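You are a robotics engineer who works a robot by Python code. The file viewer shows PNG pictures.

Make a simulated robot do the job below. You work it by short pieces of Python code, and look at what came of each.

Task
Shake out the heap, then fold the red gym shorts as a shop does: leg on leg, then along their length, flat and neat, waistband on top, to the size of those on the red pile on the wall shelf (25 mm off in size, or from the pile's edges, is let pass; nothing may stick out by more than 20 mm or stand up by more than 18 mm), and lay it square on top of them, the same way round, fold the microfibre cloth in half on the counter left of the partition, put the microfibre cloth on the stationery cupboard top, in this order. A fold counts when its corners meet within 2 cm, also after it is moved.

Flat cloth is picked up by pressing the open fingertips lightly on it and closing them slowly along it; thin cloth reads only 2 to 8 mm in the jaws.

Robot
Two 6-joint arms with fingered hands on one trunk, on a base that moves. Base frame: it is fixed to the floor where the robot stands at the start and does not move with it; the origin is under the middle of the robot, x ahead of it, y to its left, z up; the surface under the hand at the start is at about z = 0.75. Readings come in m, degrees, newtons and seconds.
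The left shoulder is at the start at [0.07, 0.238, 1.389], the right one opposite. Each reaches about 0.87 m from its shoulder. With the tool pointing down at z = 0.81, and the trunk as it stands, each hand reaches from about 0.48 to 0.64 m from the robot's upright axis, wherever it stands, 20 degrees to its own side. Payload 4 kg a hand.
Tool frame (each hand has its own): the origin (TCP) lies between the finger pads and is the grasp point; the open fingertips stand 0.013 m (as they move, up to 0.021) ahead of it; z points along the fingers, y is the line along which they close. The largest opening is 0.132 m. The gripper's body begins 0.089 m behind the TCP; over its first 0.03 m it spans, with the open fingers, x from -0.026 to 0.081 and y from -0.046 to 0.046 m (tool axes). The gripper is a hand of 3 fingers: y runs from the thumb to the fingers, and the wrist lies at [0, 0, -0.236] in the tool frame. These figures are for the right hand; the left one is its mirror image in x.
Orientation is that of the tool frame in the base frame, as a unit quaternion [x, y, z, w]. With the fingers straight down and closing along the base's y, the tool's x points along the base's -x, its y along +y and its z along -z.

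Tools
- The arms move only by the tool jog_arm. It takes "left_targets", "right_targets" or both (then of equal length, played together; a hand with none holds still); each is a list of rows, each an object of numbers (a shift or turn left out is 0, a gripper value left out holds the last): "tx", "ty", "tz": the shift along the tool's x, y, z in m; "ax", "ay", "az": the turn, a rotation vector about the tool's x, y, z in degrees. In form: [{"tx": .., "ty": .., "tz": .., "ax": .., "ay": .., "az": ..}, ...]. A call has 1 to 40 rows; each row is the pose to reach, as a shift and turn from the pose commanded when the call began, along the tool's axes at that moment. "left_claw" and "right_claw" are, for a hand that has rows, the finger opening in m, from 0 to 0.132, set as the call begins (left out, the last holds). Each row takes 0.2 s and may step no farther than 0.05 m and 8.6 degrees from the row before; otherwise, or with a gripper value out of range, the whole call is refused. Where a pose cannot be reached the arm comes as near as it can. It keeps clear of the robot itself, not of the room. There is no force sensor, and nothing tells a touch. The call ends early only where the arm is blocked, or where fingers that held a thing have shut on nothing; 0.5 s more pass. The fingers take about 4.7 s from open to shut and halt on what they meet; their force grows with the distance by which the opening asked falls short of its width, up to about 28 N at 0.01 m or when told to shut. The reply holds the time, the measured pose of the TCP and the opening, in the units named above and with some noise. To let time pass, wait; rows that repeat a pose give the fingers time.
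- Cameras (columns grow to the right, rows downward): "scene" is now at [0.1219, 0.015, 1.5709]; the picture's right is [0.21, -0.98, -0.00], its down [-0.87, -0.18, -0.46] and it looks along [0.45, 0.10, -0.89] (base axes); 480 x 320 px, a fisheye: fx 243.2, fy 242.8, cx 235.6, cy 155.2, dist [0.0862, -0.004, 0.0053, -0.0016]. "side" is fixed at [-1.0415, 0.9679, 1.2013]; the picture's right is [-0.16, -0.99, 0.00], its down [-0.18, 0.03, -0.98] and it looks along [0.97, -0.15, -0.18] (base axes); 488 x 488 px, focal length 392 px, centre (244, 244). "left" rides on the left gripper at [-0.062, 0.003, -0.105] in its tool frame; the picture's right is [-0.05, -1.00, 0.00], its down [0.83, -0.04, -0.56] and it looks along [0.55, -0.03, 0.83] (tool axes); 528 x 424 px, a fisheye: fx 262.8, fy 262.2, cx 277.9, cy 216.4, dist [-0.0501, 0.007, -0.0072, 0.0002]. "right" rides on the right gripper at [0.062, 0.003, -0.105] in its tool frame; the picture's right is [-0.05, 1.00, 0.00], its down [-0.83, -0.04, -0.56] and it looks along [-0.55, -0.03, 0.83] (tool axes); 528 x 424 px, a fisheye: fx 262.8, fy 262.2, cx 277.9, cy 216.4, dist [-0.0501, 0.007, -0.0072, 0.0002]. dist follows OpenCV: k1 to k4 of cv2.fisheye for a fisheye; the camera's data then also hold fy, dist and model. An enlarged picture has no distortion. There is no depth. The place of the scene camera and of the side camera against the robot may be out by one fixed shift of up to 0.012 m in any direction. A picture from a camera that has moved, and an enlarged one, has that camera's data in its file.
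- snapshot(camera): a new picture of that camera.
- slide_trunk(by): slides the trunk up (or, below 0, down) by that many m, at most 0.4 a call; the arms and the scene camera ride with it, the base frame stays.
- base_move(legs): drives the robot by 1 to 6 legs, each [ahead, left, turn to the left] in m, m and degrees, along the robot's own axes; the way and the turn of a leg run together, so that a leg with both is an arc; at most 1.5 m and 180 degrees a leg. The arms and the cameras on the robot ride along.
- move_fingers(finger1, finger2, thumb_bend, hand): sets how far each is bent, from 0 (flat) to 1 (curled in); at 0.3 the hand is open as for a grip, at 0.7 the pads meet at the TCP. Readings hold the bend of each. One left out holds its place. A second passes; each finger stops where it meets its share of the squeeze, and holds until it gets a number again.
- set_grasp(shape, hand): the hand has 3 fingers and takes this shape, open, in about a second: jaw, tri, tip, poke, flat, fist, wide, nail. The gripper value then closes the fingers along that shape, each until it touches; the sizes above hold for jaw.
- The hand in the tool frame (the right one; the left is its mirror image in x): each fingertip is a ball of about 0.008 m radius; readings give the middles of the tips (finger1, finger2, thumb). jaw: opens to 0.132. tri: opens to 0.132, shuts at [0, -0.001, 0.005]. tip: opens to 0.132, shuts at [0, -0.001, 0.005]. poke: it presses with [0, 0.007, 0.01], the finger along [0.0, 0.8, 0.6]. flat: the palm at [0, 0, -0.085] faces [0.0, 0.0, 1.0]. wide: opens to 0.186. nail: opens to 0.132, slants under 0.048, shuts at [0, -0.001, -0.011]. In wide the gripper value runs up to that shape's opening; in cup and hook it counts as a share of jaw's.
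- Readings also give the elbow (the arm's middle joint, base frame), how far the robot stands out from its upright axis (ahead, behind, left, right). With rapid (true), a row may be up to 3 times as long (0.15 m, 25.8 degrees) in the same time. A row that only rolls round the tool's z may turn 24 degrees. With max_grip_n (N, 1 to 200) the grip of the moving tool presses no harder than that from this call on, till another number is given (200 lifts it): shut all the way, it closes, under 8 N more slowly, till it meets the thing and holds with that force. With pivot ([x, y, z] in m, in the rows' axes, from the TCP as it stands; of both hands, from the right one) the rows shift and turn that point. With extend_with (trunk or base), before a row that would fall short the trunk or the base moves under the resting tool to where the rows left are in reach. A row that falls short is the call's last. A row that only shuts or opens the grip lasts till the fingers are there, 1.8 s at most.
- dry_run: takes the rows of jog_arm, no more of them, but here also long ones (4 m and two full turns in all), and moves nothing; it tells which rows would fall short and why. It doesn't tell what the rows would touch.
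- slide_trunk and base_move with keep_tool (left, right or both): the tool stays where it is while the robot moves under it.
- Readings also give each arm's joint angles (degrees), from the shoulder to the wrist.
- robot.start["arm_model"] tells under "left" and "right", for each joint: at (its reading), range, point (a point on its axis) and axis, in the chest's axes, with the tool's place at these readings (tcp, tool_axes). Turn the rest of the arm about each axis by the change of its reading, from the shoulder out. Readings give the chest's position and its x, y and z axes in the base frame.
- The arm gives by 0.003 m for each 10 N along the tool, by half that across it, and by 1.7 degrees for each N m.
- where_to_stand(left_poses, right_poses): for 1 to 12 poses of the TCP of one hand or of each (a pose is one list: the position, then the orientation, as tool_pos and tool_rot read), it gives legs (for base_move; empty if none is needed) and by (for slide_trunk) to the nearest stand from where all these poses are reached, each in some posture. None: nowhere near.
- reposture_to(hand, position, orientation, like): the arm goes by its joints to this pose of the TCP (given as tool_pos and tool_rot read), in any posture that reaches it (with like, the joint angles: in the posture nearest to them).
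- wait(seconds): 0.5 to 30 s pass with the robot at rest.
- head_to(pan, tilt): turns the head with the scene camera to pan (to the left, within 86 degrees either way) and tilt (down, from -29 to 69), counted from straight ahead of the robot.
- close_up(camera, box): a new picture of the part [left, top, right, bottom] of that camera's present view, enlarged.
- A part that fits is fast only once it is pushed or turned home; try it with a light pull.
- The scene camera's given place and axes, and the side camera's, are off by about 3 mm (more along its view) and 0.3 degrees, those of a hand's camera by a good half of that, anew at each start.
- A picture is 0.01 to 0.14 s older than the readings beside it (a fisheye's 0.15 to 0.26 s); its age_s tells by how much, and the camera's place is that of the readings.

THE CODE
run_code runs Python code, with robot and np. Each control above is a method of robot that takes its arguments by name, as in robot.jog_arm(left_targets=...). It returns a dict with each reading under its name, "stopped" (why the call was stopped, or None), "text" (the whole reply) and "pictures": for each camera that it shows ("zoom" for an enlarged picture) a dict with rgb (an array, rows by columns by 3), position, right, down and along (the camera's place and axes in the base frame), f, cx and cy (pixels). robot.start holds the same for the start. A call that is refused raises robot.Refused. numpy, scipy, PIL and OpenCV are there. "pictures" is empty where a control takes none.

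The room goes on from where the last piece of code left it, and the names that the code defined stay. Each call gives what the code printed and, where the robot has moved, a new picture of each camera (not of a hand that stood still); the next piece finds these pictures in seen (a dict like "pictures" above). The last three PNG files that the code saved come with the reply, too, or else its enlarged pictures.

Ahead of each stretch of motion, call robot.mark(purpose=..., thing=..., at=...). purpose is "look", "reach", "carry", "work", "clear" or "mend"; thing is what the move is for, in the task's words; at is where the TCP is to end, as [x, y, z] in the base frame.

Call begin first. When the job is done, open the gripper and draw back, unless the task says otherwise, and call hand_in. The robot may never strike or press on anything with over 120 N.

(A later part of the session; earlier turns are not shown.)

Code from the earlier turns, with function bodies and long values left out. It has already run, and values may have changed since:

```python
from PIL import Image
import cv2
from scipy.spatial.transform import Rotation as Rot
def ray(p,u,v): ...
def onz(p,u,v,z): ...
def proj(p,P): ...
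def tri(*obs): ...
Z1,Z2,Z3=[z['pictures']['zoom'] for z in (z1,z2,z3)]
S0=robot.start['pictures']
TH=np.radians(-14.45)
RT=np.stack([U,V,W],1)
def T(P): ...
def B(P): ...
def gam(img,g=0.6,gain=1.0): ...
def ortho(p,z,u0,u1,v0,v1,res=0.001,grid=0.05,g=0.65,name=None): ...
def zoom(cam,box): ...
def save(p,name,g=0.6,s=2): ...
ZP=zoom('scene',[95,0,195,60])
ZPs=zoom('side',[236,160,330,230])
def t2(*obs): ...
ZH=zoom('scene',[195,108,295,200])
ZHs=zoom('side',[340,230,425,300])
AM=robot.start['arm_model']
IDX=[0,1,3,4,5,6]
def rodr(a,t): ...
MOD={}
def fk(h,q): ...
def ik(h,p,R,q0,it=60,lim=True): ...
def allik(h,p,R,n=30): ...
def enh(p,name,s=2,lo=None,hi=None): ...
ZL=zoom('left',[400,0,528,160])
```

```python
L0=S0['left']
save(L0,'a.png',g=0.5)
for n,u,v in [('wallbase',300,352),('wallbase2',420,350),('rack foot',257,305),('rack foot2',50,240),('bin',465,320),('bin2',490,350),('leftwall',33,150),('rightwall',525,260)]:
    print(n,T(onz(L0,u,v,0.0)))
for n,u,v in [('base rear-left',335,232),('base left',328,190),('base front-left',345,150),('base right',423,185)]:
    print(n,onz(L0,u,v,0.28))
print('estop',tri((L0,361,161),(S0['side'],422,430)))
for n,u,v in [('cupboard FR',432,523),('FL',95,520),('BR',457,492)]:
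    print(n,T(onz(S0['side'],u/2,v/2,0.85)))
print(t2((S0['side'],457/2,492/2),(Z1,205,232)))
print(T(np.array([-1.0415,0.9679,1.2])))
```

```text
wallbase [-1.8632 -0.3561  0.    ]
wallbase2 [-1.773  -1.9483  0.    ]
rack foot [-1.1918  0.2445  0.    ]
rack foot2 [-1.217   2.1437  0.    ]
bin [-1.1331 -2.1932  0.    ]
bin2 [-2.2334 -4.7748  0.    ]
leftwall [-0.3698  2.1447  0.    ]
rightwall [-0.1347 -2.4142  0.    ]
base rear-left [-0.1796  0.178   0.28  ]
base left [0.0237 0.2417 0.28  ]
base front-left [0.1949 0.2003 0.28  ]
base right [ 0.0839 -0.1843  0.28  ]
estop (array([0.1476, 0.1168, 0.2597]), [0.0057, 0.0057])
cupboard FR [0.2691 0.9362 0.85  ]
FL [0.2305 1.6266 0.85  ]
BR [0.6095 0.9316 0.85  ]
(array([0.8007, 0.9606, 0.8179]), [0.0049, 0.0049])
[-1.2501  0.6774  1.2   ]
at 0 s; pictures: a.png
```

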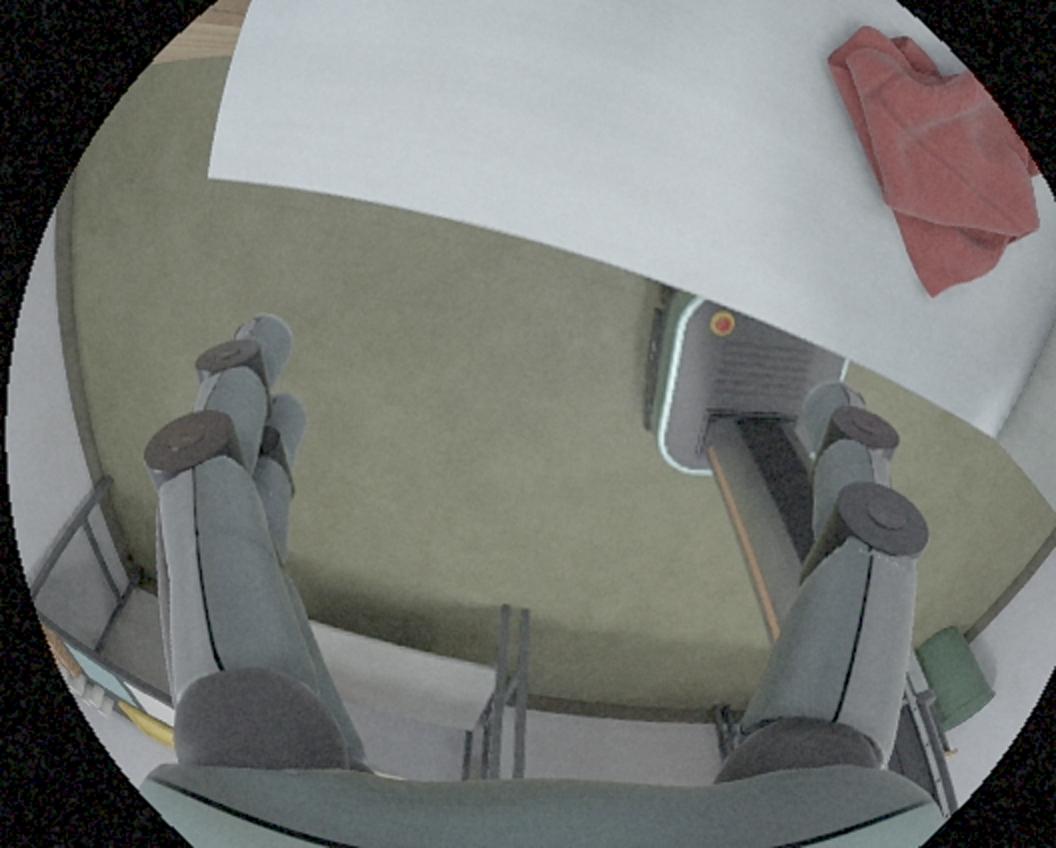

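```python
from scipy.spatial.transform import Slerp
ST={k:v for k,v in robot.start.items() if k not in('pictures','text','arm_model')}
CMD={}
def upd(r):
    for k,v in r.items():
        if k not in('pictures','text'): ST[k]=v
    return r
def meas(h): return T(np.array(ST[h+'_tool_pos'])), RT.T@Rot.from_quat(ST[h+'_tool_rot']).as_matrix()
def cur(h): return CMD.get(h) or meas(h)
def qnow(h): return np.array(ST[h+'_joint angles'])[IDX]
def chest(): 
    A=Rot.from_matrix(np.array(ST['chest axes']).T).as_matrix()
    return T(np.array(ST['chest position'])), RT.T@A
def stand(u,v,hd=0,z=1.389): return np.array([u,v,z]),Rot.from_euler('z',hd,degrees=True).as_matrix()
def ori(z,y):
    z=np.array(z,float);z/=np.linalg.norm(z);y=np.array(y,float);y-=z*(y@z);y/=np.linalg.norm(y)
    return np.stack([np.cross(y,z),y,z],1)
def Rx(a):return Rot.from_euler('x',a,degrees=True).as_matrix()
def Ry(a):return Rot.from_euler('y',a,degrees=True).as_matrix()
def Rz(a):return Rot.from_euler('z',a,degrees=True).as_matrix()
BOX=dict(counter=([0.264,-1.2,0.715],[0.865,0.885,0.75]),part=([0.264,-0.105,0.75],[0.865,-0.083,1.178]),
 shelf=([0.52,0.443,1.06],[0.865,0.866,1.084]),pile=([0.57,0.53,1.08],[0.83,0.832,1.112]),wall=([0.862,-3,0],[1.2,3,3]),cup=([0.40,0.95,0],[0.865,1.8,0.82]),
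 br1=([0.72,0.50,0.95],[0.865,0.53,1.06]))
def bdist(p,b):
    lo,hi=np.array(b[0]),np.array(b[1]);d=np.maximum(lo-p,p-hi)
    return np.linalg.norm(np.maximum(d,0),axis=-1)+np.minimum(d.max(-1),0)
def spheres(h,q,C,w=0.05):
    P,R,pts,axs=fk(h,q);c,A=C
    S=[]
    for t in np.linspace(0.3,1,5):S.append((pts[1]+(pts[2]-pts[1])*t,0.055,'upper'))
    for t in np.linspace(0,1,6):S.append((pts[3]+(pts[4]-pts[3])*t,0.045,'fore'))
    S.append((pts[4],0.055,'wrist'))
    for z in(-0.19,-0.15):S.append((P+R@[0,0,z],0.04,'neck'))
    for sy in(-1,1):S.append((P+R@[0,0.016*sy,-0.112],0.031,'palm'))
    S.append((P+R@[0.062*(1 if h=='right' else -1),0,-0.108],0.022,'cam'))
    for sy in(-1,1):
        S.append((P+R@[0,sy*(w/2+0.008),0.004],0.008,'tip'))
        S.append((P+R@[0,sy*(w/4+0.035),-0.04],0.013,'finger'))
    return np.array([c+A@s[0] for s in S]),np.array([s[1] for s in S]),[s[2] for s in S]
def clear(h,q,C,w=0.05):
    X,r,nm=spheres(h,q,C,w);best=(9,'','')
    for k,b in BOX.items():
        d=bdist(X,b)-r
        if k in('counter','pile'): d=np.where([n in('tip','finger') for n in nm],9,d)
        i=d.argmin()
        if d[i]<best[0]:best=(round(float(d[i]),3),k,nm[i])
    return best
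def ikT(h,p,R,q0,C):
    c,A=C;return ik(h,A.T@(np.array(p)-c),A.T@R,q0)
def sols(h,p,R,C,n=20,w=0.05):
    c,A=C;return [(np.round(q),clear(h,q,C,w)) for q in allik(h,A.T@(np.array(p)-c),A.T@R,n)]
def rows_of(h,poses):
    p0,R0=cur(h);out=[]
    for p,R in poses:
        t=R0.T@(np.array(p)-p0);a=np.degrees(Rot.from_matrix(R0.T@R).as_rotvec())
        out.append(dict(tx=float(t[0]),ty=float(t[1]),tz=float(t[2]),ax=float(a[0]),ay=float(a[1]),az=float(a[2])))
    return out
def plan(way,step=0.04,rstep=7.5,start=None):
    # way: {hand:[(p,R),...]} of equal length; step may be a list per segment
    n=len(next(iter(way.values())));out={h:[] for h in way}
    last={h:(start[h] if start else cur(h)) for h in way}
    for i in range(n):
        st=step[i] if hasattr(step,'__len__') else step;m=1
        for h in way:
            p,R=way[h][i];m=max(m,int(np.ceil(np.linalg.norm(np.array(p)-last[h][0])/st-1e-6)),int(np.ceil(np.degrees(Rot.from_matrix(last[h][1].T@R).magnitude())/rstep-1e-6)))
        for h in way:
            p,R=way[h][i];p=np.array(p,float);p0,R0=last[h];rv=Rot.from_matrix(R0.T@R).as_rotvec()
            for k in range(1,m+1): out[h].append((p0+(p-p0)*k/m,R0@Rot.from_rotvec(rv*k/m).as_matrix()))
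            last[h]=(p,R)
    return out
def check(P,C=None,q0=None,w=0.05,v=False):
    C=C or chest();res={};Q={}
    for h in P:
        q=q0[h] if q0 else qnow(h);worst=(9,);em=0;jm=0;Q[h]=[]
        for i,(p,R) in enumerate(P[h]):
            q2,e=ikT(h,p,R,q,C);jm=max(jm,np.abs(q2-q).max());q=q2;em=max(em,e);c=clear(h,q,C,w);Q[h].append(q)
            if v:print(h,i,np.round(p,3),np.round(q),round(e,4),c)
            if c[0]<worst[0]:worst=c+(i,)
        print(h,'rows',len(P[h]),'ikerr %.4f'%em,'maxdq %.0f'%jm,'clear',worst,'qend',np.round(q));res[h]=q
    if len(P)==2:
        dm=9
        for a,b in zip(Q['left'],Q['right']):
            X,r,_=spheres('left',a,C,w);Y,s,_=spheres('right',b,C,w)
            dm=min(dm,(np.linalg.norm(X[:,None]-Y[None],axis=-1)-r[:,None]-s[None]).min())
        print('arm-arm %.3f'%dm)
    return res
def dry(P):
    r=robot.dry_run(**{h+'_targets':rows_of(h,P[h][:40]) for h in P});print(r['text'][:900])
def status():
    for h in('left','right'):
        p,R=meas(h);print(h,'p',np.round(p,4),'z',np.round(R[:,2],2),'y',np.round(R[:,1],2),'w',ST[h+'_width'],'q',qnow(h),('err',np.round(p-CMD[h][0],4)) if h in CMD else '')
    c,A=chest();print('chest',np.round(c,3),'hd %.1f'%np.degrees(np.arctan2(A[1,0],A[0,0])),'t',ST['time'])
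def run(P,claw=None,**kw):
    n=len(next(iter(P.values())))
    for s in range(0,n,40):
        a={h+'_targets':rows_of(h,P[h][s:s+40]) for h in P}
        for h,wd in (claw or {}).items():a[h+'_claw']=wd
        r=upd(robot.jog_arm(**a,**kw))
        if r['stopped']:
            print('STOPPED',r['stopped'],r['text'][:500])
            for h in P:CMD.pop(h,None)
            return r
        for h in P:CMD[h]=P[h][s:s+40][-1]
    return r
def mark(purpose,thing,p): robot.mark(purpose=purpose,thing=thing,at=[float(x) for x in B(np.array(p,float))])
def base_to(u,v,hd,via=None,**kw):
    x,y,h0=ST['robot x, y, heading'];p=T(np.array([x,y,0]));h0=h0-np.degrees(TH);legs=[]
    for (a,b,c) in (via or [])+[(u,v,hd)]:
        d=np.array([a,b,0])-p;dt=np.radians(c-h0);l=Rz(-h0)@d
        if abs(dt)>1e-3:
            l=Rz(-np.degrees(dt)/2)@l*(dt/2)/np.sin(dt/2)
        legs.append([float(l[0]),float(l[1]),float(c-h0)]);p=np.array([a,b,0]);h0=c
    r=upd(robot.base_move(legs=legs,**kw));CMD.clear()
    if r['stopped']:print('STOPPED',r['stopped'])
    return r
status()
for h in('left','right'):print(clear(h,qnow(h),chest(),0.13))
print('tip',t2((ZL,550/2,425/2),(ZH,322/2,219/2)),'bump',t2((ZL,445/2,450/2),(ZH,205/2,213/2)),'T',t2((ZL,378/2,655/2),(ZH,122/2,320/2),(ZHs,165/2,440/2)))
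print('C',t2((ZL,293/2,610/2),(ZH,90/2,318/2),(ZHs,80/2,553/2)),'A',t2((ZL,387/2,1000/2),(ZH,395/2,832/2),(ZHs,755/2,678/2)),'B',t2((ZL,1050/2,415/2),(ZH,881/2,367/2)))
C1=stand(-0.05,0.25)
for h,s in(('left',1),('right',-1)):
    for z in([0,0,-1],[0.5,-0.2*s,-0.85]):
        print(h,z,sols(h,[0.45,0.25+0.17*s,0.95],ori(z,[0,s,0]),C1))
```

```text
left p [0.2965 0.5517 1.0707] z [-0. -0. -1.] y [-0.25  0.97  0.  ] w 0.1319 q [-32.7 118.9 107.6 106.9 -50.4 110. ] 
right p [ 0.4878 -0.2471  1.031 ] z [-0. -0. -1.] y [-0.25  0.97  0.  ] w 0.1319 q [-45.5 141.6 117.8 -70.6  27.4 128.8] 
chest [0.003 0.001 1.388] hd 14.4 t 0.0
(0.17, 'shelf', 'cam')
(0.065, 'part', 'tip')
tip (array([0.5939, 0.3147, 0.7698]), [0.0008, 0.0008]) bump (array([0.5706, 0.3578, 0.7763]), [0.001, 0.001]) T (array([0.4927, 0.3511, 0.8124]), [0.0031, 0.0022, 0.0026])
C (array([0.5107, 0.38  , 0.7641]), [0.0022, 0.0006, 0.0023]) A (array([0.3661, 0.1668, 0.7596]), [0.003, 0.003, 0.0036]) B (array([0.6639, 0.0801, 0.7461]), [0.0143, 0.0143])
left [0, 0, -1] [(array([  18.,  -12.,   92.,  -12., -111.,   89.]), (0.002, 'shelf', 'cam'))]
left [0.5, -0.2, -0.85] [(array([ -4.,  -5., 114.,   7., -80.,  86.]), (0.048, 'shelf', 'cam'))]
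right [0, 0, -1] [(array([  18.,  -12.,   92.,  -12., -111.,   89.]), (0.102, 'part', 'finger'))]
right [0.5, 0.2, -0.85] [(array([ -4.,  -5., 114.,   7., -80.,  86.]), (0.061, 'part', 'wrist'))]
at 0 s; pictures: none, as the robot has not moved
```

```python
mark('reach','red gym shorts',[0.12,0.71,1.07])
r=base_to(-0.29,0.25,0,via=[(-0.25,0.04,3)])
status();print(r['text'])
```

```text
left p [0.141  0.7096 1.07  ] z [-0. -0. -1.] y [ 0.01  1.   -0.  ] w 0.1319 q [-32.7 118.9 107.5 107.1 -50.3 109.9] 
right p [ 0.1214 -0.1117  1.0318] z [-0. -0. -1.] y [ 0.01  1.   -0.  ] w 0.1319 q [-45.5 141.7 117.8 -70.5  27.4 128.8] 
chest [-0.284  0.253  1.388] hd -0.4 t 3.7
time: 3.7
left_tool_pos: [0.3136, 0.652, 1.07]
left_tool_rot: [0.13, 0.992, -0.002, -0.001]
left_width: 0.1319
left_shape: jaw
left_bend: [0.3, 0.3, 0.3]
left_fingertips: [[-0.0121, 0.0734, 0.0047], [0.0123, 0.0746, 0.0047], [0.0003, -0.0742, 0.0034]]
left_joint angles: [-32.7, 118.9, 0.0, 107.5, 107.1, -50.3, 109.9]
left_elbow: [0.091, 0.769, 1.503]
right_tool_pos: [0.0897, -0.1385, 1.0318]
right_tool_rot: [0.129, 0.992, -0.001, -0.001]
right_width: 0.1319
right_shape: jaw
right_bend: [0.3, 0.3, 0.3]
right_fingertips: [[0.0112, 0.0738, 0.0044], [-0.011, 0.074, 0.0056], [0.0, -0.0749, 0.0041]]
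right_joint angles: [-45.5, 141.7, 0.0, 117.8, -70.5, 27.4, 128.8]
right_elbow: [-0.065, -0.177, 1.544]
trunk travel left (down, up): [-0.834, 0.106]
robot x, y, heading: [-0.2119, 0.3136, -14.8]
stands out: [0.51, 0.26, 0.6, 0.51]
chest position: [-0.2115, 0.3158, 1.3885]
chest axes: [[0.9667, -0.2559, -0.0019], [0.2559, 0.9667, -0.0021], [0.0024, 0.0016, 1.0]]
head pan, tilt: [12.0, 62.2]
at 4 s; pictures: scene, right, left, side
```

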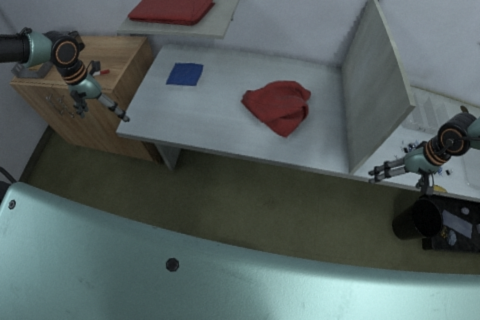

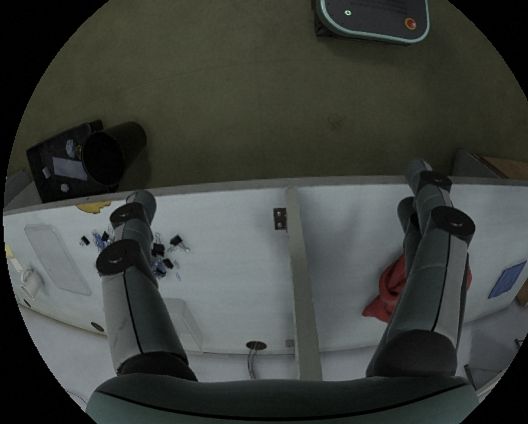

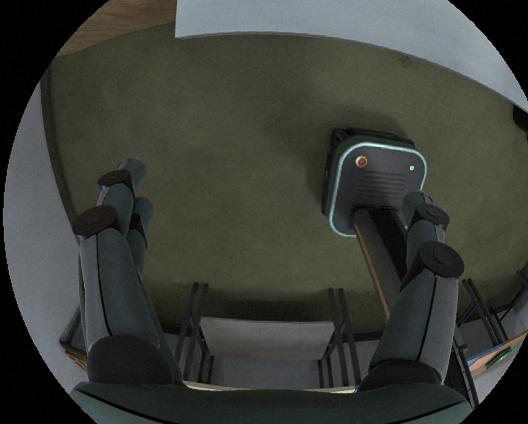

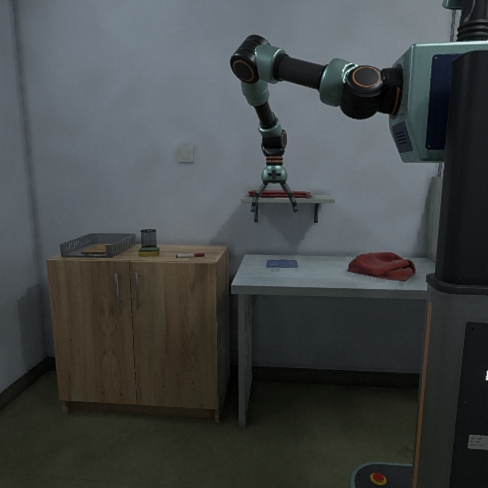

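```python
C=chest()
RD=ori([0.55,0,-0.83],[1,0,0])
TG={'left':([0.16,0.46,0.98],RD),'right':([0.10,0.04,0.98],RD)}
QS={}
for h in TG:
    s=sols(h,*TG[h],C);print(h,s)
    for q1,_ in s:
        q0=qnow(h);tr=[]
        for t in np.linspace(0,1,11):
            q=q0+(q1-q0)*t;P=fk(h,q)[0];tr.append((np.round(C[0]+C[1]@P,2).tolist(),clear(h,q,C,0.13)[:2]))
        print(q1,tr)
print('tip',t2((ZL,550/2,425/2),(ZH,322/2,219/2)))
```

```text
left [(array([-15., -11., 130.,  -8., -80.,  -7.]), (0.329, 'shelf', 'tip'))]
[-15. -11. 130.  -8. -80.  -7.] [([0.14, 0.71, 1.07], (0.311, 'shelf')), ([0.12, 0.71, 1.04], (0.331, 'shelf')), ([0.1, 0.7, 1.0], (0.352, 'shelf')), ([0.09, 0.67, 0.97], (0.343, 'counter')), ([0.09, 0.64, 0.95], (0.324, 'counter')), ([0.1, 0.61, 0.93], (0.31, 'counter')), ([0.12, 0.57, 0.93], (0.302, 'counter')), ([0.13, 0.54, 0.93], (0.301, 'counter')), ([0.15, 0.51, 0.94], (0.307, 'counter')), ([0.16, 0.48, 0.96], (0.297, 'shelf')), ([0.16, 0.46, 0.99], (0.288, 'shelf'))]
right [(array([-27., -15., 138.,  -7., -77., -12.]), (0.174, 'part', 'tip'))]
[-27. -15. 138.  -7. -77. -12.] [([0.12, -0.11, 1.03], (0.105, 'part')), ([0.13, -0.07, 1.03], (0.121, 'part')), ([0.15, -0.04, 1.05], (0.101, 'part')), ([0.18, -0.03, 1.07], (0.07, 'part')), ([0.2, -0.05, 1.1], (0.051, 'part')), ([0.21, -0.09, 1.1], (0.051, 'part')), ([0.19, -0.12, 1.09], (0.038, 'part')), ([0.17, -0.12, 1.05], (0.049, 'part')), ([0.14, -0.1, 1.01], (0.066, 'part')), ([0.12, -0.04, 0.99], (0.094, 'part')), ([0.1, 0.04, 0.98], (0.152, 'part'))]
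tip (array([0.5939, 0.3147, 0.7698]), [0.0008, 0.0008])
at 4 s; pictures: none, as the robot has not moved
```

```python
h='right';out=[]
for p in([0.10,0.0,0.92],[0.05,0.0,0.92],[0.10,0.04,0.9],[0.08,-0.03,0.95],[0.12,0.05,0.92],[0.08,0.02,0.88]):
  for z in([0.55,0,-0.83],[0.3,0,-0.95],[0.3,0.2,-0.95]):
    for y in([1,0,0],[0,-1,0]):
        R=ori(z,y);q1,e=ikT(h,p,R,[-20,-10,120,0,-90,0 if y[0] else 90],C)
        if e>1e-3:continue
        q0=qnow(h);m=min(clear(h,q0+(q1-q0)*t,C,0.13)[0] for t in np.linspace(0,1,21))
        out.append((m,p,z,y,np.round(q1)))
for o in sorted(out,key=lambda o:-o[0])[:12]:print(o)
```

```text
(0.065, [0.05, 0.0, 0.92], [0.55, 0, -0.83], [1, 0, 0], array([-39.,   6., 134.,   2., -61.,   4.]))
(0.043, [0.08, 0.02, 0.88], [0.55, 0, -0.83], [1, 0, 0], array([-33.,  -2., 123.,  -1., -57.,  -2.]))
(0.041, [0.05, 0.0, 0.92], [0.55, 0, -0.83], [0, -1, 0], array([-39.,   6., 134.,   2., -61.,  94.]))
(0.036, [0.1, 0.04, 0.9], [0.55, 0, -0.83], [1, 0, 0], array([-29., -10., 125.,  -5., -62.,  -7.]))
(0.035, [0.08, -0.03, 0.95], [0.55, 0, -0.83], [1, 0, 0], array([-33.,  21., 135.,   9., -67.,  16.]))
(0.027, [0.12, 0.05, 0.92], [0.55, 0, -0.83], [1, 0, 0], array([-25., -13., 125.,  -7., -66.,  -9.]))
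(0.026, [0.1, 0.0, 0.92], [0.55, 0, -0.83], [1, 0, 0], array([-29.,   5., 128.,   3., -66.,   3.]))
(0.024, [0.08, 0.02, 0.88], [0.55, 0, -0.83], [0, -1, 0], array([-33.,  -2., 123.,  -1., -57.,  88.]))
(0.02, [0.1, 0.04, 0.9], [0.55, 0, -0.83], [0, -1, 0], array([-29.,  -9., 125.,  -5., -62.,  83.]))
(0.016, [0.08, -0.03, 0.95], [0.55, 0, -0.83], [0, -1, 0], array([-33.,  21., 135.,   9., -67., 106.]))
(0.013, [0.12, 0.05, 0.92], [0.55, 0, -0.83], [0, -1, 0], array([-25., -13., 125.,  -7., -66.,  81.]))
(0.011, [0.1, 0.0, 0.92], [0.55, 0, -0.83], [0, -1, 0], array([-29.,   5., 128.,   3., -66.,  93.]))
at 4 s; pictures: none, as the robot has not moved
```

```python
mark('reach','red gym shorts',[0.0,0.04,0.98])
base_to(-0.39,0.25,0)
C=chest()
def repost(h,p,R,q):
    like=[float(x) for x in [q[0],q[1],0,q[2],q[3],q[4],q[5]]]
    r=upd(robot.reposture_to(hand=h,position=[float(x) for x in B(np.array(p,float))],orientation=[float(x) for x in Rot.from_matrix(RT@R).as_quat()],like=like))
    CMD.pop(h,None);print(r['stopped']);return r
for h,p in(('right',[0.03,0.03,0.97]),('left',[0.08,0.45,0.97])):
    q,e=ikT(h,p,RD,[-20,-10,120,0,-80,0],C);print(q,e)
    mark('reach','red gym shorts',p)
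    repost(h,p,RD,q)
upd(robot.head_to(pan=0,tilt=48))
status()
```

```text
[-20.1082  -7.7861 131.5694  -4.7315 -77.8398  -5.2634] 3.705099864298398e-06
None
[-10.8101 -12.5372 123.4365  -9.1219 -78.6737  -7.009 ] 1.6998252750107788e-06
Traceback (most recent call last):
  File "code12", line 12, in <module>
    repost(h,p,RD,q)
    ~~~~~~^^^^^^^^^^
  File "code12", line 7, in repost
    r=upd(robot.reposture_to(hand=h,position=[float(x) for x in B(np.array(p,float))],orientation=[float(x) for x in Rot.from_matrix(RT@R).as_quat()],like=like))
          ~~~~~~~~~~~~~~~~~~^^^^^^^^^^^^^^^^^^^^^^^^^^^^^^^^^^^^^^^^^^^^^^^^^^^^^^^^^^^^^^^^^^^^^^^^^^^^^^^^^^^^^^^^^^^^^^^^^^^^^^^^^^^^^^^^^^^^^^^^^^^^^^^^^^^^
Refused: it found no way there; nothing moved
at 13 s; pictures: scene, right, left, side
```

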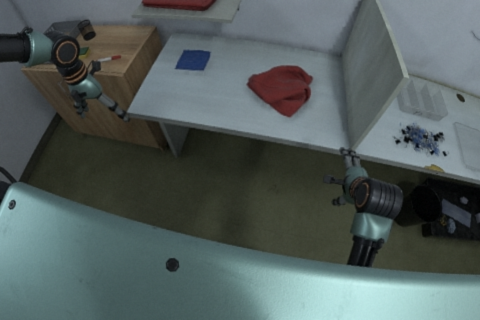

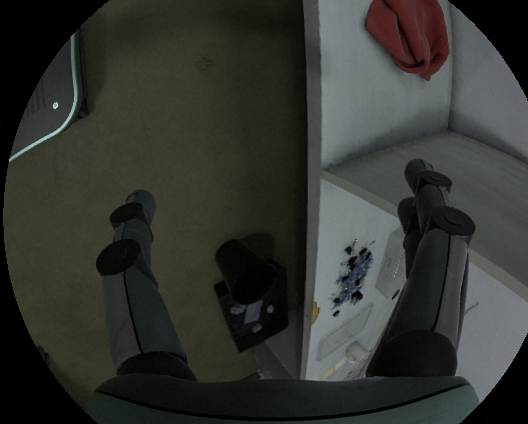

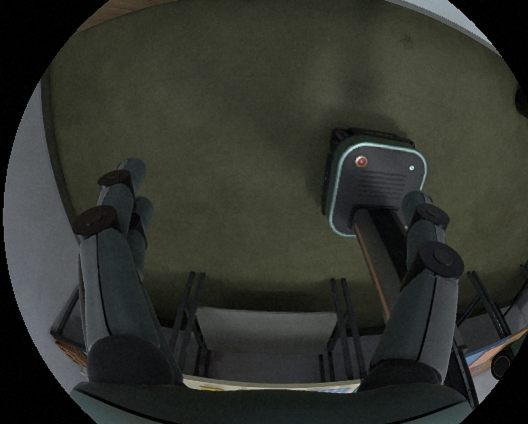

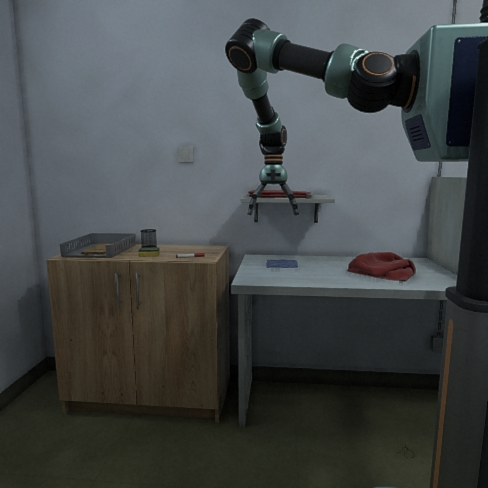

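```python
status()
for p in([0.06,0.48,0.93],[0.06,0.52,0.92],[0.06,0.55,0.88]):
    q,e=ikT('left',p,RD,[-20,-10,120,0,-80,0],C);print(q,e)
    mark('reach','red gym shorts',p)
    try:
        repost('left',p,RD,q);break
    except robot.Refused as ex:print(ex)
upd(robot.head_to(pan=0,tilt=48))
status()
```

```text
left p [0.0339 0.7107 1.0705] z [-0. -0. -1.] y [ 0.  1. -0.] w 0.1319 q [-33.1 119.4 107.3 107.5 -50.  109.7] 
right p [0.0303 0.0297 0.9707] z [ 0.55 -0.   -0.83] y [0.83 0.   0.55] w 0.1319 q [-20.8  -7.5 132.4  -4.5 -77.8  -5.3] 
chest [-0.388  0.251  1.389] hd 0.0 t 12.7
[-16.0198  -2.2785 121.1674  -1.5526 -71.7276  -1.2442] 1.5382402369520758e-06
None
left p [0.06   0.4796 0.9297] z [ 0.55 -0.01 -0.84] y [0.84 0.   0.55] w 0.1319 q [-16.5  -2.2 121.9  -1.3 -72.   -1.2] 
right p [0.0301 0.0291 0.9703] z [ 0.55 -0.   -0.83] y [0.83 0.   0.55] w 0.1319 q [-20.8  -7.6 132.4  -4.6 -77.8  -5.4] 
chest [-0.389  0.25   1.389] hd 0.0 t 19.8
at 20 s; pictures: scene, left, side
```

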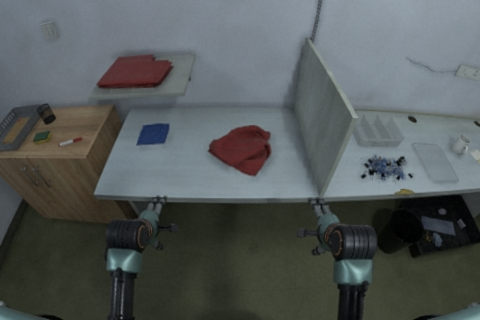

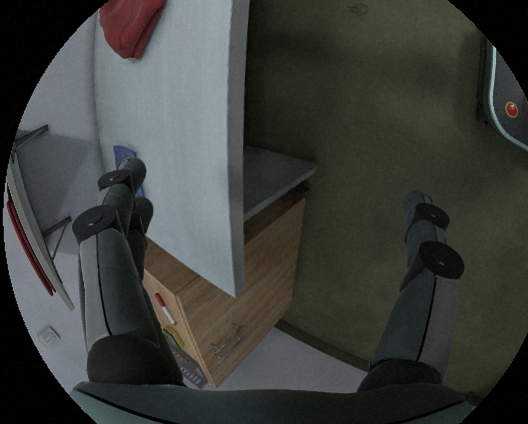

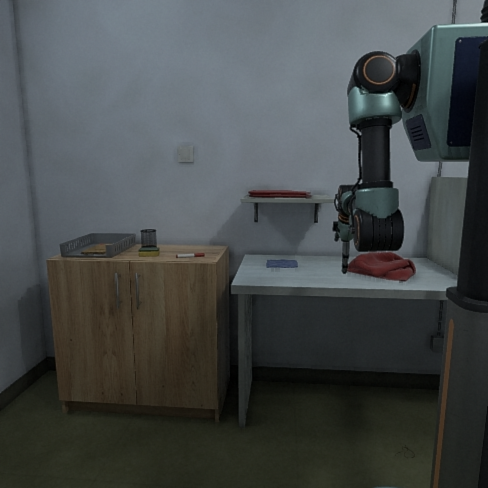

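```python
S1=seen['scene']
ZP2=zoom('scene',[90,40,200,105]);save(ZP2,'a.png')
ZC=zoom('scene',[0,85,130,175]);save(ZC,'b.png')
ZH2=zoom('scene',[200,115,280,185]);enh(ZH2,'c.png')
C=chest()
for p,z in(([0.10,0.35,0.9],[0.55,0,-0.83]),([0.10,0.35,0.9],[0.55,-0.3,-0.83]),([0.0,0.40,0.9],[0.55,0,-0.83]),([0.2,0.35,0.8],[0,0,-1]),([0.0,0.45,0.8],[0,0,-1]),([-0.1,0.5,0.8],[0,0,-1])):
    R=ori(z,[1,0,0]);print(p,z,np.round(ikT('left',p,R,qnow('left'),C)[0]))
    dry({'left':[(np.array(p),R)]})
```

```text
[0.1, 0.35, 0.9] [0.55, 0, -0.83] [-11. -23. 105. -25. -59.  -9.]
left hand would fall short: row 1 (row 1: the arm would meet the robot's body; short by 0.113 m and 0.0 degrees; no clear posture reaches the last pose from here; it does with the base 0.0 m ahead and -0.1 to the left; it does with the tool turned by [-24.0, 6.0, -17.0] degrees about the base axes; with extend_with the robot looks for a place from which the rows are in reach)
left fingertips at the last pose, as now bent (base frame): [[0.244, 0.287, 0.937], [0.25, 0.31, 0.937], [0.126, 0.33, 0.855]]
[0.1, 0.35, 0.9] [0.55, -0.3, -0.83] [ -9. -15. 107.   6. -66.  -2.]
left hand would fall short: row 1 (row 1: the arm would meet the robot's body; short by 0.075 m and 11.0 degrees; no clear posture reaches the last pose from here; it does with the base -0.071 m ahead and -0.071 to the left; it does with the tool turned by [-12.0, -9.0, -2.0] degrees about the base axes; with extend_with the robot looks for a place from which the rows are in reach)
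left fingertips at the last pose, as now bent (base frame): [[0.248, 0.299, 0.937], [0.254, 0.321, 0.929], [0.122, 0.316, 0.859]]
[0.0, 0.4, 0.9] [0.55, 0, -0.83] [-30. -23. 122. -15. -57. -18.]
left hand would fall short: row 1 (row 1: the arm would meet the robot's body; short by 0.077 m and 0.0 degrees; no clear posture reaches the last pose from here; it does with the base -0.071 m ahead and -0.071 to the left; it does with the tool turned by [-12.0, 3.0, -8.0] degrees about the base axes; with extend_with the robot looks for a place from which the rows are in reach)
left fingertips at the last pose, as now bent (base frame): [[0.159, 0.36, 0.937], [0.165, 0.383, 0.937], [0.042, 0.403, 0.855]]
[0.2, 0.35, 0.8] [0, 0, -1] [ 54. -12.   3.  -8. -58.  15.]
left hand would fall short: row 1 (row 1: the arm would meet the robot's body; short by 0.161 m and 23.0 degrees; the last pose is in reach with the trunk moved by -0.1 m; with extend_with the robot looks for a place from which the rows are in reach)
left fingertips at the last pose, as now bent (base frame): [[0.351, 0.26, 0.795], [0.357, 0.283, 0.796], [0.209, 0.309, 0.796]]
[0.0, 0.45, 0.8] [0, 0, -1] [ -4.  -6.  94.  -6. -89.  -0.]
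every row is in reach
left fingertips at the last pose, as now bent (base frame): [[0.182, 0.407, 0.795], [0.188, 0.43, 0.795], [0.041, 0.455, 0.795]]
[-0.1, 0.5, 0.8] [0, 0, -1] [-22.   3. 109.   3. -87.   1.]
every row is in reach
left fingertips at the last pose, as now bent (base frame): [[0.097, 0.48, 0.795], [0.103, 0.503, 0.795], [-0.044, 0.529, 0.795]]
at 20 s; pictures: scene, side, a.png, b.png, c.png
```

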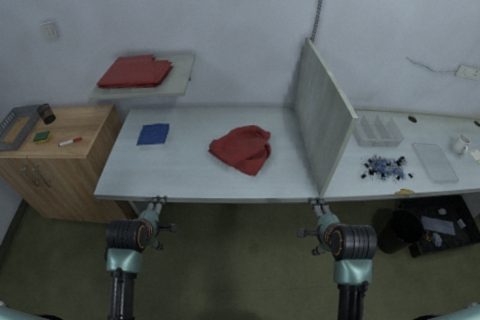

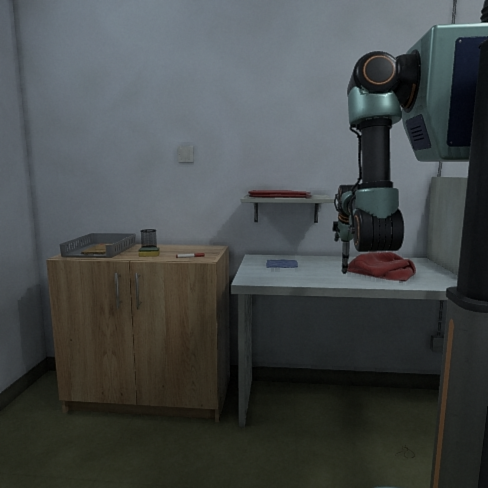

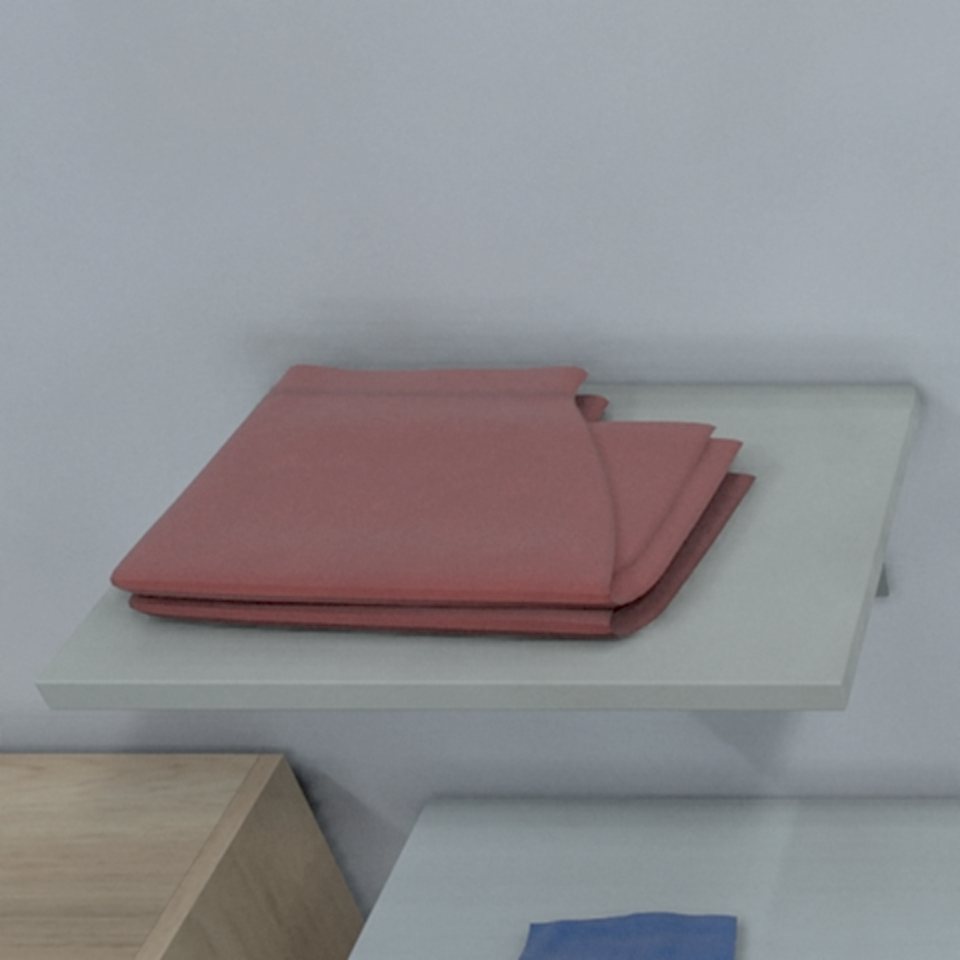

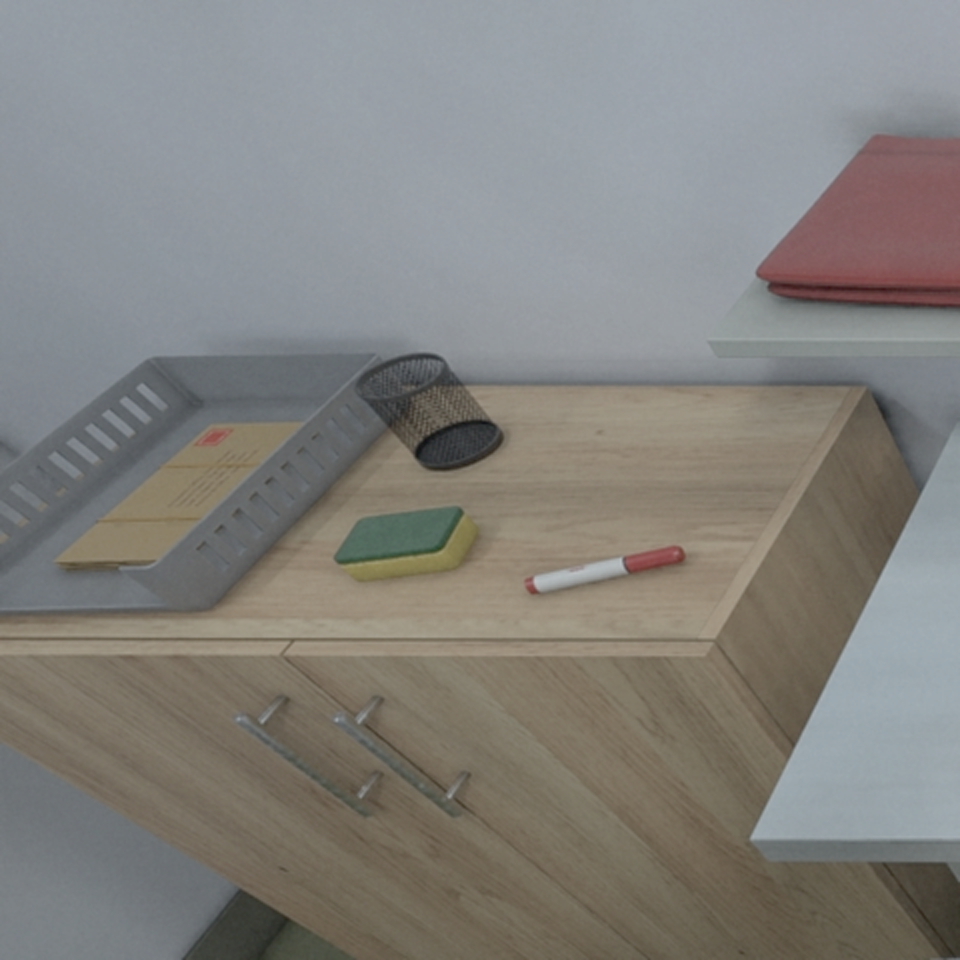

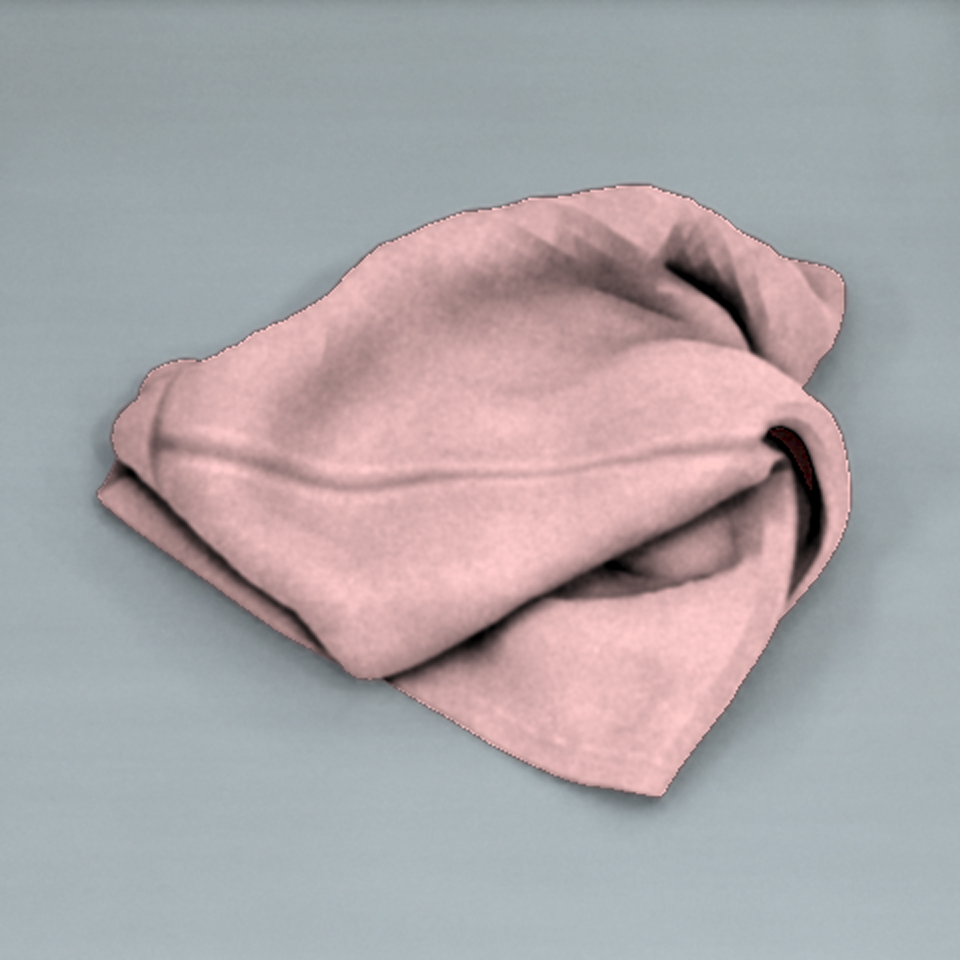

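```python
def ok(h,p,R):
    r=robot.dry_run(**{h+'_targets':rows_of(h,[(np.array(p),R)])});return r['text'].startswith('every row'),r['text']
def poseq(h,q,C=None):
    c,A=C or chest();P,R,_,_=fk(h,q);return c+A@P,A@R
for q1 in(-45,-25,0,15,30,45,60,80):
    res=[]
    for q2 in(-3,-6,-9,-12,-15,-18,-22):
        o,t=ok('left',*poseq('left',[q1,q2,100-0.5*q1,0,-60,0]));res.append((q2,o))
        if not o:break
    print(q1,res[-1],t[:110])
```

```text
-45 (-12, False) left hand would fall short: row 1 (row 1: the arm would meet the robot's body; short by 0.112 m and 9.0 degree
-25 (-12, False) left hand would fall short: row 1 (row 1: the arm would meet the robot's body; short by 0.047 m and 4.0 degree
0 (-12, False) left hand would fall short: row 1 (row 1: the arm would meet the robot's body; short by 0.051 m and 5.0 degree
15 (-12, False) left hand would fall short: row 1 (row 1: the arm would meet the robot's body; short by 0.104 m and 7.0 degree
30 (-12, False) left hand would fall short: row 1 (row 1: the arm would meet the robot's body; short by 0.19 m and 13.0 degree
45 (-12, False) left hand would fall short: row 1 (row 1: the arm would meet the robot's body; short by 0.304 m and 20.0 degre
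60 (-9, False) left hand would fall short: row 1 (row 1: the arm would meet the robot's body; short by 0.348 m and 22.0 degre
80 (-9, False) left hand would fall short: row 1 (row 1: the arm would meet the robot's body; short by 0.547 m and 35.0 degre
at 20 s; pictures: scene, side
```

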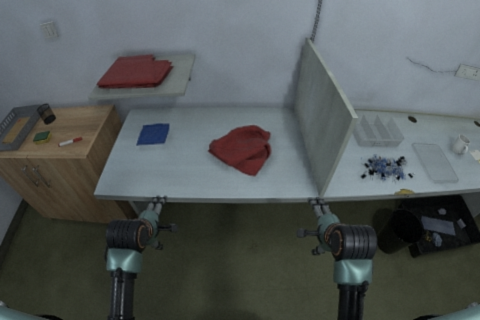

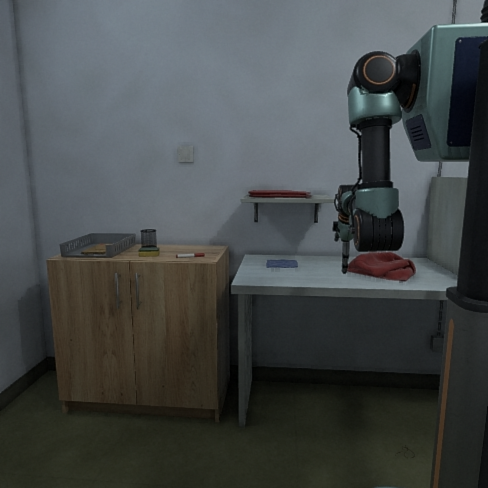

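```python
import time
for h in MOD: MOD[h]['rng'][1,0]=-8.5
for u,v in((-0.2,0.36),(0.04,0.50)):
    for h in MOD:print(h,clear(h,qnow(h),stand(u,v),0.13))
C2=stand(0.04,0.50)
RV=ori([0.1,0,-1],[1,0,0])
for z in(0.92,0.76):print(sols('right',[0.60,0.32,z],RV,C2,n=10))
mark('reach','red gym shorts',[0.46,0.28,0.97])
base_to(0.04,0.50,0)
status()
```

```text
left (0.22, 'shelf', 'tip')
right (0.209, 'part', 'finger')
left (0.044, 'shelf', 'finger')
right (0.138, 'shelf', 'cam')
[(array([ 24.,  -8.,  79.,  -8., -98.,   2.]), (0.047, 'shelf', 'cam'))]
[(array([ 29.,  -6.,  41.,  -6., -65.,   5.]), (0.084, 'shelf', 'wrist'))]
left p [0.4918 0.7369 0.9291] z [ 0.55 -0.   -0.84] y [0.84 0.   0.55] w 0.1319 q [-16.5  -2.2 121.8  -1.4 -71.8  -1.2] 
right p [0.4614 0.286  0.97  ] z [ 0.55 -0.   -0.83] y [0.83 0.   0.55] w 0.1319 q [-20.8  -7.6 132.3  -4.6 -77.9  -5.4] 
chest [0.042 0.507 1.389] hd 0.0 t 23.2
at 23 s; pictures: scene, right, left, side
```

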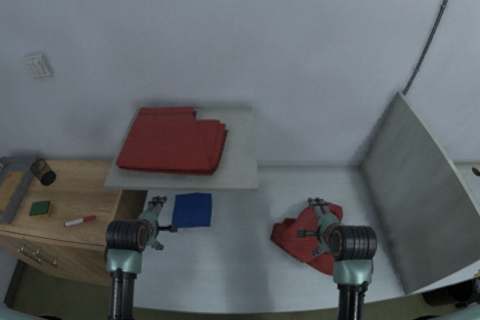

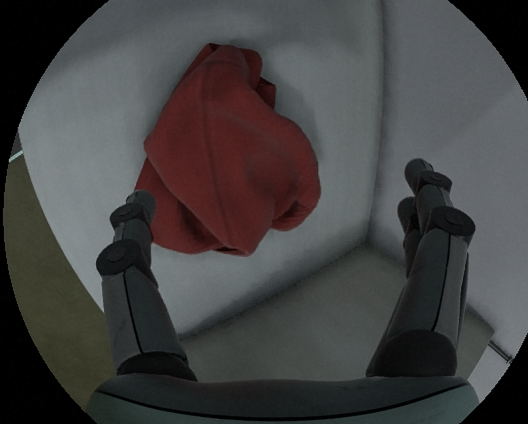

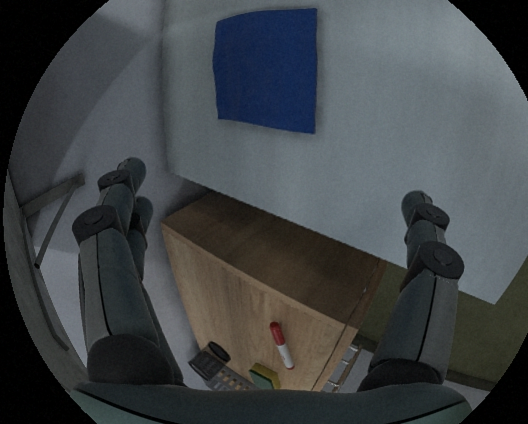

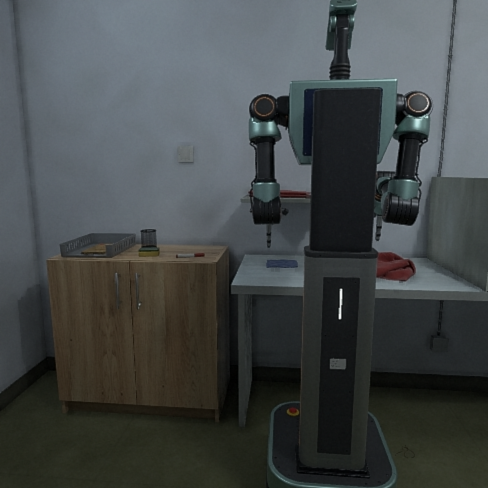

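```python
ZP3=zoom('scene',[100,90,262,195]);ortho(ZP3,1.112,0.48,0.88,0.42,0.90,res=0.0005,name='a.png')
LC=seen['left'];ZR1=zoom('right',[130,20,330,270])
P=plan({'right':[([0.61,0.30,0.90],ori([0.1,0,-1],[1,0,0]))]})
check(P,w=0.07);dry(P)
mark('reach','red gym shorts',[0.61,0.30,0.90])
run(P,claw={'right':0.07});status()
ZR2=zoom('right',[150,20,400,270]);enh(ZR2,'b.png')
```

```text
right rows 5 ikerr 0.0001 maxdq 16 clear (0.069, 'shelf', 'cam', 2) qend [ 25.  -4.  75.  -4. -94.   1.]
every row is in reach
right fingertips at the last pose, as now bent (base frame): [[0.741, 0.132, 0.903], [0.735, 0.109, 0.903], [0.594, 0.158, 0.889]]
left p [0.4912 0.7367 0.9296] z [ 0.55 -0.   -0.83] y [0.83 0.   0.55] w 0.1319 q [-16.7  -2.2 122.   -1.3 -71.8  -1.2] 
right p [0.6102 0.3012 0.8999] z [ 0.1   0.   -0.99] y [0.99 0.   0.1 ] w 0.0695 q [ 24.1  -4.3  76.1  -3.8 -94.3   1. ] ('err', array([ 0.0002,  0.0012, -0.0001]))
chest [0.043 0.506 1.389] hd 0.0 t 25.4
at 25 s; pictures: scene, right, side, a.png, b.png
```

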